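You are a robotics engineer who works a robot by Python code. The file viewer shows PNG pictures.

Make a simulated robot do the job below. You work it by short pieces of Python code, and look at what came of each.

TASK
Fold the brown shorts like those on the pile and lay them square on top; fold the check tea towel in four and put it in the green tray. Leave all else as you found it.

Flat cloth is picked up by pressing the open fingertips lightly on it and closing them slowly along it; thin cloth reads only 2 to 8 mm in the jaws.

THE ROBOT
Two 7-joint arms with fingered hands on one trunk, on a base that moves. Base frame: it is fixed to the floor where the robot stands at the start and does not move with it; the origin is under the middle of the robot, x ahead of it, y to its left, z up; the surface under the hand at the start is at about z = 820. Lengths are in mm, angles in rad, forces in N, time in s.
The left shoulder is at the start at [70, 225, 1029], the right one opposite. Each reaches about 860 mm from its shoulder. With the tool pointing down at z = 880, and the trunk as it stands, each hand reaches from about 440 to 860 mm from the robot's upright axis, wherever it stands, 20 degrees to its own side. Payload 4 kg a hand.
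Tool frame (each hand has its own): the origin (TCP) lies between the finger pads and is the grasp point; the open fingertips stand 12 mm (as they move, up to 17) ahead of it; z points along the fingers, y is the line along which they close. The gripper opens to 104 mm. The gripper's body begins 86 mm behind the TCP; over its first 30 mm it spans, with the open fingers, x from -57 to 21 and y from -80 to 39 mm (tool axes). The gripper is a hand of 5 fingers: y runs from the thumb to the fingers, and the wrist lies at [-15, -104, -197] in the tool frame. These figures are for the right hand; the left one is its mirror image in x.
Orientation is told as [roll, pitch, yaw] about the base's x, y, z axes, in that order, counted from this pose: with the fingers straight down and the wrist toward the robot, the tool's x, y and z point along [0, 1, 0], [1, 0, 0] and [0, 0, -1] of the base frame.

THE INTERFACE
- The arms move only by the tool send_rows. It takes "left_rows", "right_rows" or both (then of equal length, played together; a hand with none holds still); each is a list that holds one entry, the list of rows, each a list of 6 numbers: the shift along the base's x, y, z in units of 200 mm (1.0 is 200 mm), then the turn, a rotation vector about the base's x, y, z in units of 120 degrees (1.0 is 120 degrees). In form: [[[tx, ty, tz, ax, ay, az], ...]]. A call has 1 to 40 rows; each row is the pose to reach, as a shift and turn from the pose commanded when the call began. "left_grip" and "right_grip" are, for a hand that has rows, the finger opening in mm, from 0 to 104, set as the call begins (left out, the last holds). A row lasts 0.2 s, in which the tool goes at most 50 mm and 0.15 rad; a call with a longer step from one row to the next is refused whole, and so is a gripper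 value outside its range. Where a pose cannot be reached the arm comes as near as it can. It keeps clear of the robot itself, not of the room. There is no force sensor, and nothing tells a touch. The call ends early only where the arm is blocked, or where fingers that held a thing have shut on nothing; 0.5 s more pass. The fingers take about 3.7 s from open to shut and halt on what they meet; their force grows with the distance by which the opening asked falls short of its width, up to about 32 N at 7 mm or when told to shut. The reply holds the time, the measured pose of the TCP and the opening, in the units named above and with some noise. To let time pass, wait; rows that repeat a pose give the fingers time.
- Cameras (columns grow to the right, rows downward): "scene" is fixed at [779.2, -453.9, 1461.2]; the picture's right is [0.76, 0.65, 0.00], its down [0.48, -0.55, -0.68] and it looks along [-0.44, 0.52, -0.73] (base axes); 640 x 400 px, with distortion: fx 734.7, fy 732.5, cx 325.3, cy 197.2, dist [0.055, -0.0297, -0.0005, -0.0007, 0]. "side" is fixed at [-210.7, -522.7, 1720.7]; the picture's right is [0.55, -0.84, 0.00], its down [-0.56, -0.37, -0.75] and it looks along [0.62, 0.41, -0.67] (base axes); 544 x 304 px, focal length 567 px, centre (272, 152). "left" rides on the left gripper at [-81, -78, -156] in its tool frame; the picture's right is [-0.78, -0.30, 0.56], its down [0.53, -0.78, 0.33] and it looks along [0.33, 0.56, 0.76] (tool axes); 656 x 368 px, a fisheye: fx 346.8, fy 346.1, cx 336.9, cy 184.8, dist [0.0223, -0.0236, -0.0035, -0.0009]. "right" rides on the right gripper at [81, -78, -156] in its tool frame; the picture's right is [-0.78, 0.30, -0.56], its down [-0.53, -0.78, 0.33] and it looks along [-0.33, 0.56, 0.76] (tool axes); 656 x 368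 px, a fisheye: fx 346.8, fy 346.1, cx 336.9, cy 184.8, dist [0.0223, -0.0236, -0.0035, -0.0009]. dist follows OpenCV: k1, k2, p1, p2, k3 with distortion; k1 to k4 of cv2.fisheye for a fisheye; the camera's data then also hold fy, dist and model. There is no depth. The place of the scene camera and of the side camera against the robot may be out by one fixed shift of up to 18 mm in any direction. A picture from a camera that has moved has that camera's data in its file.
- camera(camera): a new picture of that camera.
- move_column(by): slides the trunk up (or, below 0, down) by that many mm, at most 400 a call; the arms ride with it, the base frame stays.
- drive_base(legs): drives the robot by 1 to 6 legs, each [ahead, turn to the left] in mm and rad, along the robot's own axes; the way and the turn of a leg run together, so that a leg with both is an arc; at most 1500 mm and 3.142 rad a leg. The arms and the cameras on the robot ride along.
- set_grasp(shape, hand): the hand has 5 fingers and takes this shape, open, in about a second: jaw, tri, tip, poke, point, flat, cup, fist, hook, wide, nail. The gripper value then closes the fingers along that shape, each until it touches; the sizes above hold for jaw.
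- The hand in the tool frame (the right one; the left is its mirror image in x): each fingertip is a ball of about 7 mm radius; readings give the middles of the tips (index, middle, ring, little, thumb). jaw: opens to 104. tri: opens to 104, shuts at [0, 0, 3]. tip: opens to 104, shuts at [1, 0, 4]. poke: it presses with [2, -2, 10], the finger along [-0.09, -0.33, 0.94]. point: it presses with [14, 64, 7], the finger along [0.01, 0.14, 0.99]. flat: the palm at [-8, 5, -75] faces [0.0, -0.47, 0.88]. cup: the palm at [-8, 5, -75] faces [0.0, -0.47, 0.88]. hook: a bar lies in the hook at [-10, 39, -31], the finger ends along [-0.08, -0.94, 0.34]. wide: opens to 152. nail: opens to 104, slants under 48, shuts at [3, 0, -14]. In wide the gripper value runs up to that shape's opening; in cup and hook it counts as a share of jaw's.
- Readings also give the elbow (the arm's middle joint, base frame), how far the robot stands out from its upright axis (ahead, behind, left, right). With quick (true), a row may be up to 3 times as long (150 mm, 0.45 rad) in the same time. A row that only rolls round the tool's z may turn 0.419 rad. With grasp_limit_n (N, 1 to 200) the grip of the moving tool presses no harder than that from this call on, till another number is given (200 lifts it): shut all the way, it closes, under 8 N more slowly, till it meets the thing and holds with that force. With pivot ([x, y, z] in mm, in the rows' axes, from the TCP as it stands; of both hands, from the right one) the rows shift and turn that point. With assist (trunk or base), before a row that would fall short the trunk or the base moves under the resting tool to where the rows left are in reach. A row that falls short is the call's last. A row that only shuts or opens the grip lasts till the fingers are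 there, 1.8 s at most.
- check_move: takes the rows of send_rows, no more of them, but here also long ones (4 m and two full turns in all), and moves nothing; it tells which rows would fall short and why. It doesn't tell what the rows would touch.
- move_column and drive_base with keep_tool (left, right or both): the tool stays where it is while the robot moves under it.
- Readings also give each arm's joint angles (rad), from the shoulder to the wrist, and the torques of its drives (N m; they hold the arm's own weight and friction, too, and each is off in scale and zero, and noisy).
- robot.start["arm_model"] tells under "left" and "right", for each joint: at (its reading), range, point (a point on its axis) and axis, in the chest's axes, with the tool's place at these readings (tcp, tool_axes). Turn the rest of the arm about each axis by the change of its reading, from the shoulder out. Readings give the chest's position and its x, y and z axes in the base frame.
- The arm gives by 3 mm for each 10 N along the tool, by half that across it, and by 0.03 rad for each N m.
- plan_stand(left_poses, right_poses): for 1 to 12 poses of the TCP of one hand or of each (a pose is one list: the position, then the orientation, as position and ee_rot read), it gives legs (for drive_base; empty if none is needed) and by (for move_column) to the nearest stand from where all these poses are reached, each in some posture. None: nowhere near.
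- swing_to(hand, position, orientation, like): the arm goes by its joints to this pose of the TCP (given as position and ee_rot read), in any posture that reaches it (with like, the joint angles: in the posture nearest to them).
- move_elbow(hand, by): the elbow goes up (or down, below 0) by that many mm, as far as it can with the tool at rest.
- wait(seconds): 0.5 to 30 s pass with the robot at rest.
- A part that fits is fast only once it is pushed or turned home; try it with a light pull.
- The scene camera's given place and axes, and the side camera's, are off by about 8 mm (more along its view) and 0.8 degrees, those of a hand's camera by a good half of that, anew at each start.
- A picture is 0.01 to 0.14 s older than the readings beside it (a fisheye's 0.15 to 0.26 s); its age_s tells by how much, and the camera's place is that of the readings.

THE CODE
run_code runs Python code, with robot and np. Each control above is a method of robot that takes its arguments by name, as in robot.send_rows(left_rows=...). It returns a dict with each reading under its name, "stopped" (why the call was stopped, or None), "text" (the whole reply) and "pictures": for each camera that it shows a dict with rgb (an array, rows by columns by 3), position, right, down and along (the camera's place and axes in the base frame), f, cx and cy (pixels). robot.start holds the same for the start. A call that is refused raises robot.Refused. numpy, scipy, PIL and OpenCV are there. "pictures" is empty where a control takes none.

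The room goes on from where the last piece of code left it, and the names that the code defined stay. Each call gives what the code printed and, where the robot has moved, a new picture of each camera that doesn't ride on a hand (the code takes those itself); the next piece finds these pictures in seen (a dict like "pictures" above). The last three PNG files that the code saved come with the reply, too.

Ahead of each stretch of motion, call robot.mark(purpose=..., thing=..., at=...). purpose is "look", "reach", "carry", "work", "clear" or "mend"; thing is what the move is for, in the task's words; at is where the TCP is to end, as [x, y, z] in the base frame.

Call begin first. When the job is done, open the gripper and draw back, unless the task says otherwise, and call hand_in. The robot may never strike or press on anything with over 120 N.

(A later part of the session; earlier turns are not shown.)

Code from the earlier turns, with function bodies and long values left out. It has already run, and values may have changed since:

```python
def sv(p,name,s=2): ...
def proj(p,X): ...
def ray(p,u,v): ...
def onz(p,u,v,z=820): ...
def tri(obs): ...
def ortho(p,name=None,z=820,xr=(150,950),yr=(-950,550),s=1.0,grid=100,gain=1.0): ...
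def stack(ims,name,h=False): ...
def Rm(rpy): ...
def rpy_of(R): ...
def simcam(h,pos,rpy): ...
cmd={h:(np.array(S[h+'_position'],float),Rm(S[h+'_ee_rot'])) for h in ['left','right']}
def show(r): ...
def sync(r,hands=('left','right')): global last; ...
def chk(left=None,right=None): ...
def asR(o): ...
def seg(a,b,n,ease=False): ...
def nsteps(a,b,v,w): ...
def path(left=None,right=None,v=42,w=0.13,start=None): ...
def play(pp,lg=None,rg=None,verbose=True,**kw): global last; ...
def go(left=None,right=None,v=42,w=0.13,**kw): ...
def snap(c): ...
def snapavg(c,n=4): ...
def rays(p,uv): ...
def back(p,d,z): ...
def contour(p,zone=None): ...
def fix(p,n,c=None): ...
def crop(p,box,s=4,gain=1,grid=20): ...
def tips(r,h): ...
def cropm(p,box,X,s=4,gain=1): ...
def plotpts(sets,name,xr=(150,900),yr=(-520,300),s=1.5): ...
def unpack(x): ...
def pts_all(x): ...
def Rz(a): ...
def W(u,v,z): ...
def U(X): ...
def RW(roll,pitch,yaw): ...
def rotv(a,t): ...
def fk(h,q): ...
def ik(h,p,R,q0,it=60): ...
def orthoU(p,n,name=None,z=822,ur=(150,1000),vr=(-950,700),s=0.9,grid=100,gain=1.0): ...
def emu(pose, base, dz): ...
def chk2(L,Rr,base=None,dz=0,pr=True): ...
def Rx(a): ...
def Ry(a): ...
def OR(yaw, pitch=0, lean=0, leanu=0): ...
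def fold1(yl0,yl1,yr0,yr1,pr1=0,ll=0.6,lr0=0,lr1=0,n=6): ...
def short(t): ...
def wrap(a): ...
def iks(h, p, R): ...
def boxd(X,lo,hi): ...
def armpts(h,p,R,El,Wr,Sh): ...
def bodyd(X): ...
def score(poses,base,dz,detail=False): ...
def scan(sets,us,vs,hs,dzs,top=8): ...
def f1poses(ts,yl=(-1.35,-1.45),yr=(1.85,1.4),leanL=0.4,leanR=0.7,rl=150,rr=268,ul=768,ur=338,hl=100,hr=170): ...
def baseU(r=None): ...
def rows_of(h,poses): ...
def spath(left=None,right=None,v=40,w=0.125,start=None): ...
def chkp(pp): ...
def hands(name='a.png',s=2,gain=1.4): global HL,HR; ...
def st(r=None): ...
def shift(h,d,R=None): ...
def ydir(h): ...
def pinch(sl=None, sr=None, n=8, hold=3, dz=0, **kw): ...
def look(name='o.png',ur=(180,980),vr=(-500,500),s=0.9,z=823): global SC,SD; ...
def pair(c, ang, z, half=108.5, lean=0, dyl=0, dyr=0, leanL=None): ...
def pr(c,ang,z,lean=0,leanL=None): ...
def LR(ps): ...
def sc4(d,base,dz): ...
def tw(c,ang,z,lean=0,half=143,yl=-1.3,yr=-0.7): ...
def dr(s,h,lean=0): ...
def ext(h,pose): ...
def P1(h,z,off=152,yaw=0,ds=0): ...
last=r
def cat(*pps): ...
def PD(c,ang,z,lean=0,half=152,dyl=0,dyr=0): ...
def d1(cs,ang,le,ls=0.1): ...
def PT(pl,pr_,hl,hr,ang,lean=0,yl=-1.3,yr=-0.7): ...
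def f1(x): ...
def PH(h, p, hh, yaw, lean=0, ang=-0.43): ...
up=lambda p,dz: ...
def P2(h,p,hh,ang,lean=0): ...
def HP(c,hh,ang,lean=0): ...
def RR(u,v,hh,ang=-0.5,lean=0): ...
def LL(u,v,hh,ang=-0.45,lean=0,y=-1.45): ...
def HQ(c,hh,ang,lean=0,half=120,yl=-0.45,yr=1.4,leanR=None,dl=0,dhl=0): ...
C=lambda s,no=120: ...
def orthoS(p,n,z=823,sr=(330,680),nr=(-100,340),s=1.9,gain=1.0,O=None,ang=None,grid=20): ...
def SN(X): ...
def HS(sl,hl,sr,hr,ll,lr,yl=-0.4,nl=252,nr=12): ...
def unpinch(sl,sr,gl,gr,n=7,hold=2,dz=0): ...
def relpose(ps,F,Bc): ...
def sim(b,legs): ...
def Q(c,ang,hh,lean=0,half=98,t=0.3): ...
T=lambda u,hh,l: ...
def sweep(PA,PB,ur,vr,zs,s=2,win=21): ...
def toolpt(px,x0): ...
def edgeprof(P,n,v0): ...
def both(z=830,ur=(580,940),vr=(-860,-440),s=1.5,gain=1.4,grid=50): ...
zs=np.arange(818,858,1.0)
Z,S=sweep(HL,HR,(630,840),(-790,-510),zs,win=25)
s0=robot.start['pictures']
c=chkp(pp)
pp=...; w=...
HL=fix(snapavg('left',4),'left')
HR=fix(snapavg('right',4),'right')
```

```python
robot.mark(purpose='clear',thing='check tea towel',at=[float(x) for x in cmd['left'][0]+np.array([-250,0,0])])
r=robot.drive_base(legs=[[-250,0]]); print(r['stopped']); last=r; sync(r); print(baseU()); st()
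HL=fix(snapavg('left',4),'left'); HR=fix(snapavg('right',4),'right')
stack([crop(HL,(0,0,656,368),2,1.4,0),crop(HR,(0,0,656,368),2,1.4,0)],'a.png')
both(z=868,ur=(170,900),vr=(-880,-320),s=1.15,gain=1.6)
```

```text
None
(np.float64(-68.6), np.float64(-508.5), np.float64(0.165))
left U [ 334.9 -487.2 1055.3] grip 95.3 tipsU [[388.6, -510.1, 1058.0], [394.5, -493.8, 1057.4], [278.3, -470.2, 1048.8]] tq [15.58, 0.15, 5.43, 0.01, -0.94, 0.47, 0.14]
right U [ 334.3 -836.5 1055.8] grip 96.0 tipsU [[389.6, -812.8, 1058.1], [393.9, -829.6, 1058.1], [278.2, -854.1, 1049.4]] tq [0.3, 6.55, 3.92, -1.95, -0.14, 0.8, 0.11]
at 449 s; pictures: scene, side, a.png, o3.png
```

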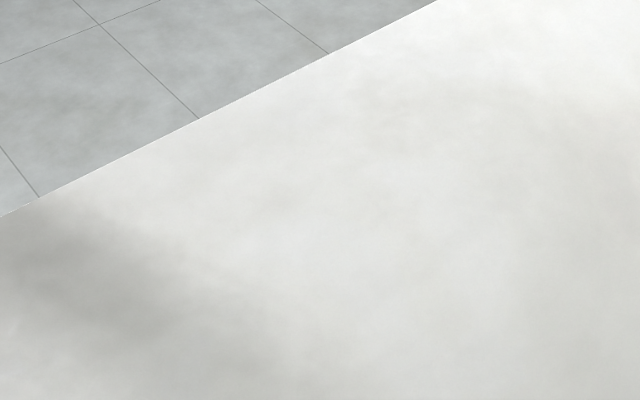

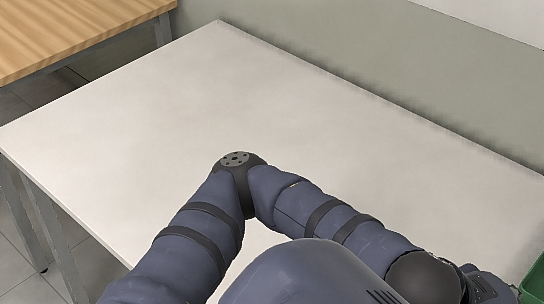

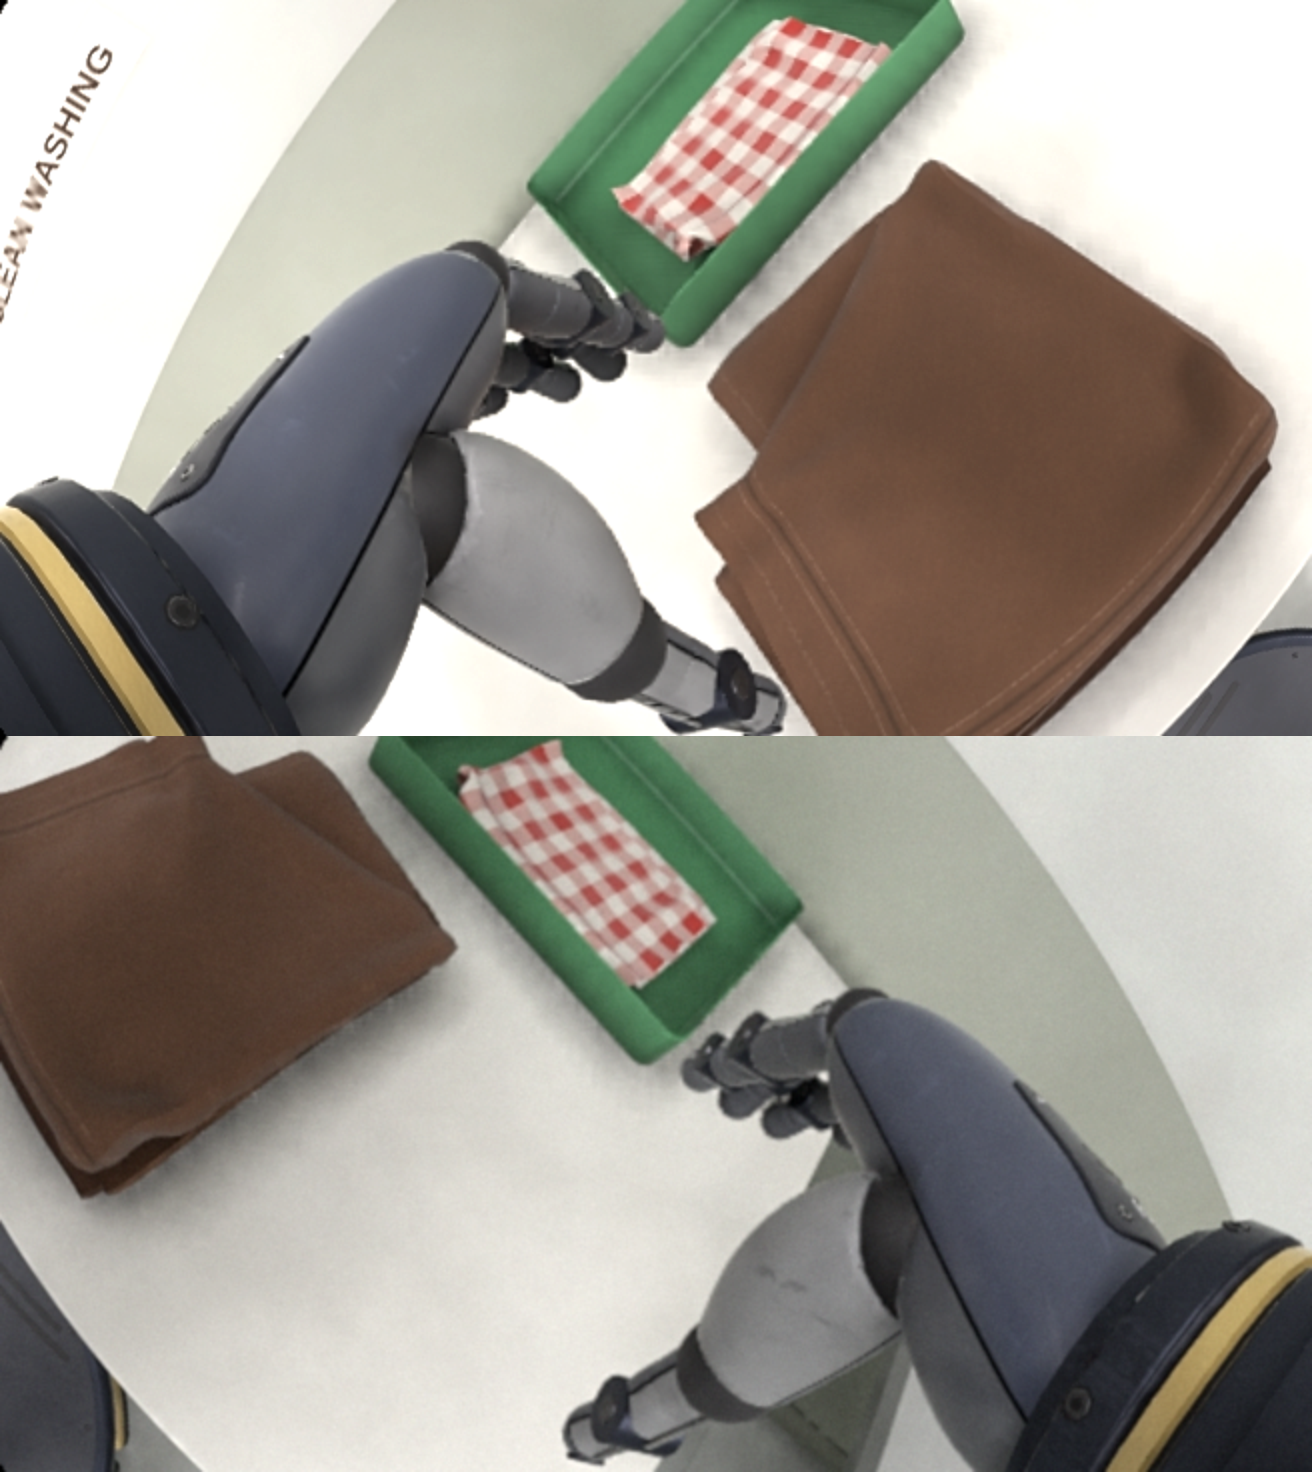

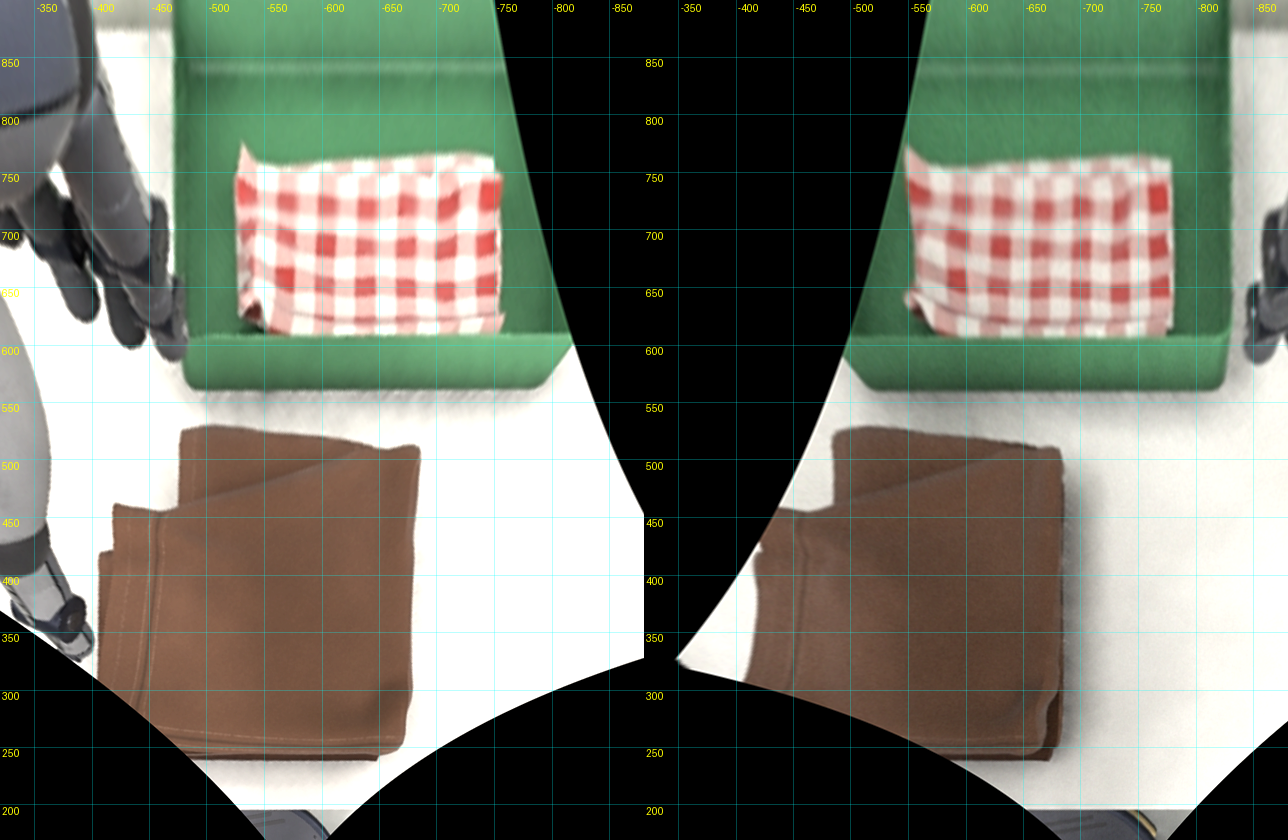

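Request:
hand_in()

```text
Handed in.
```

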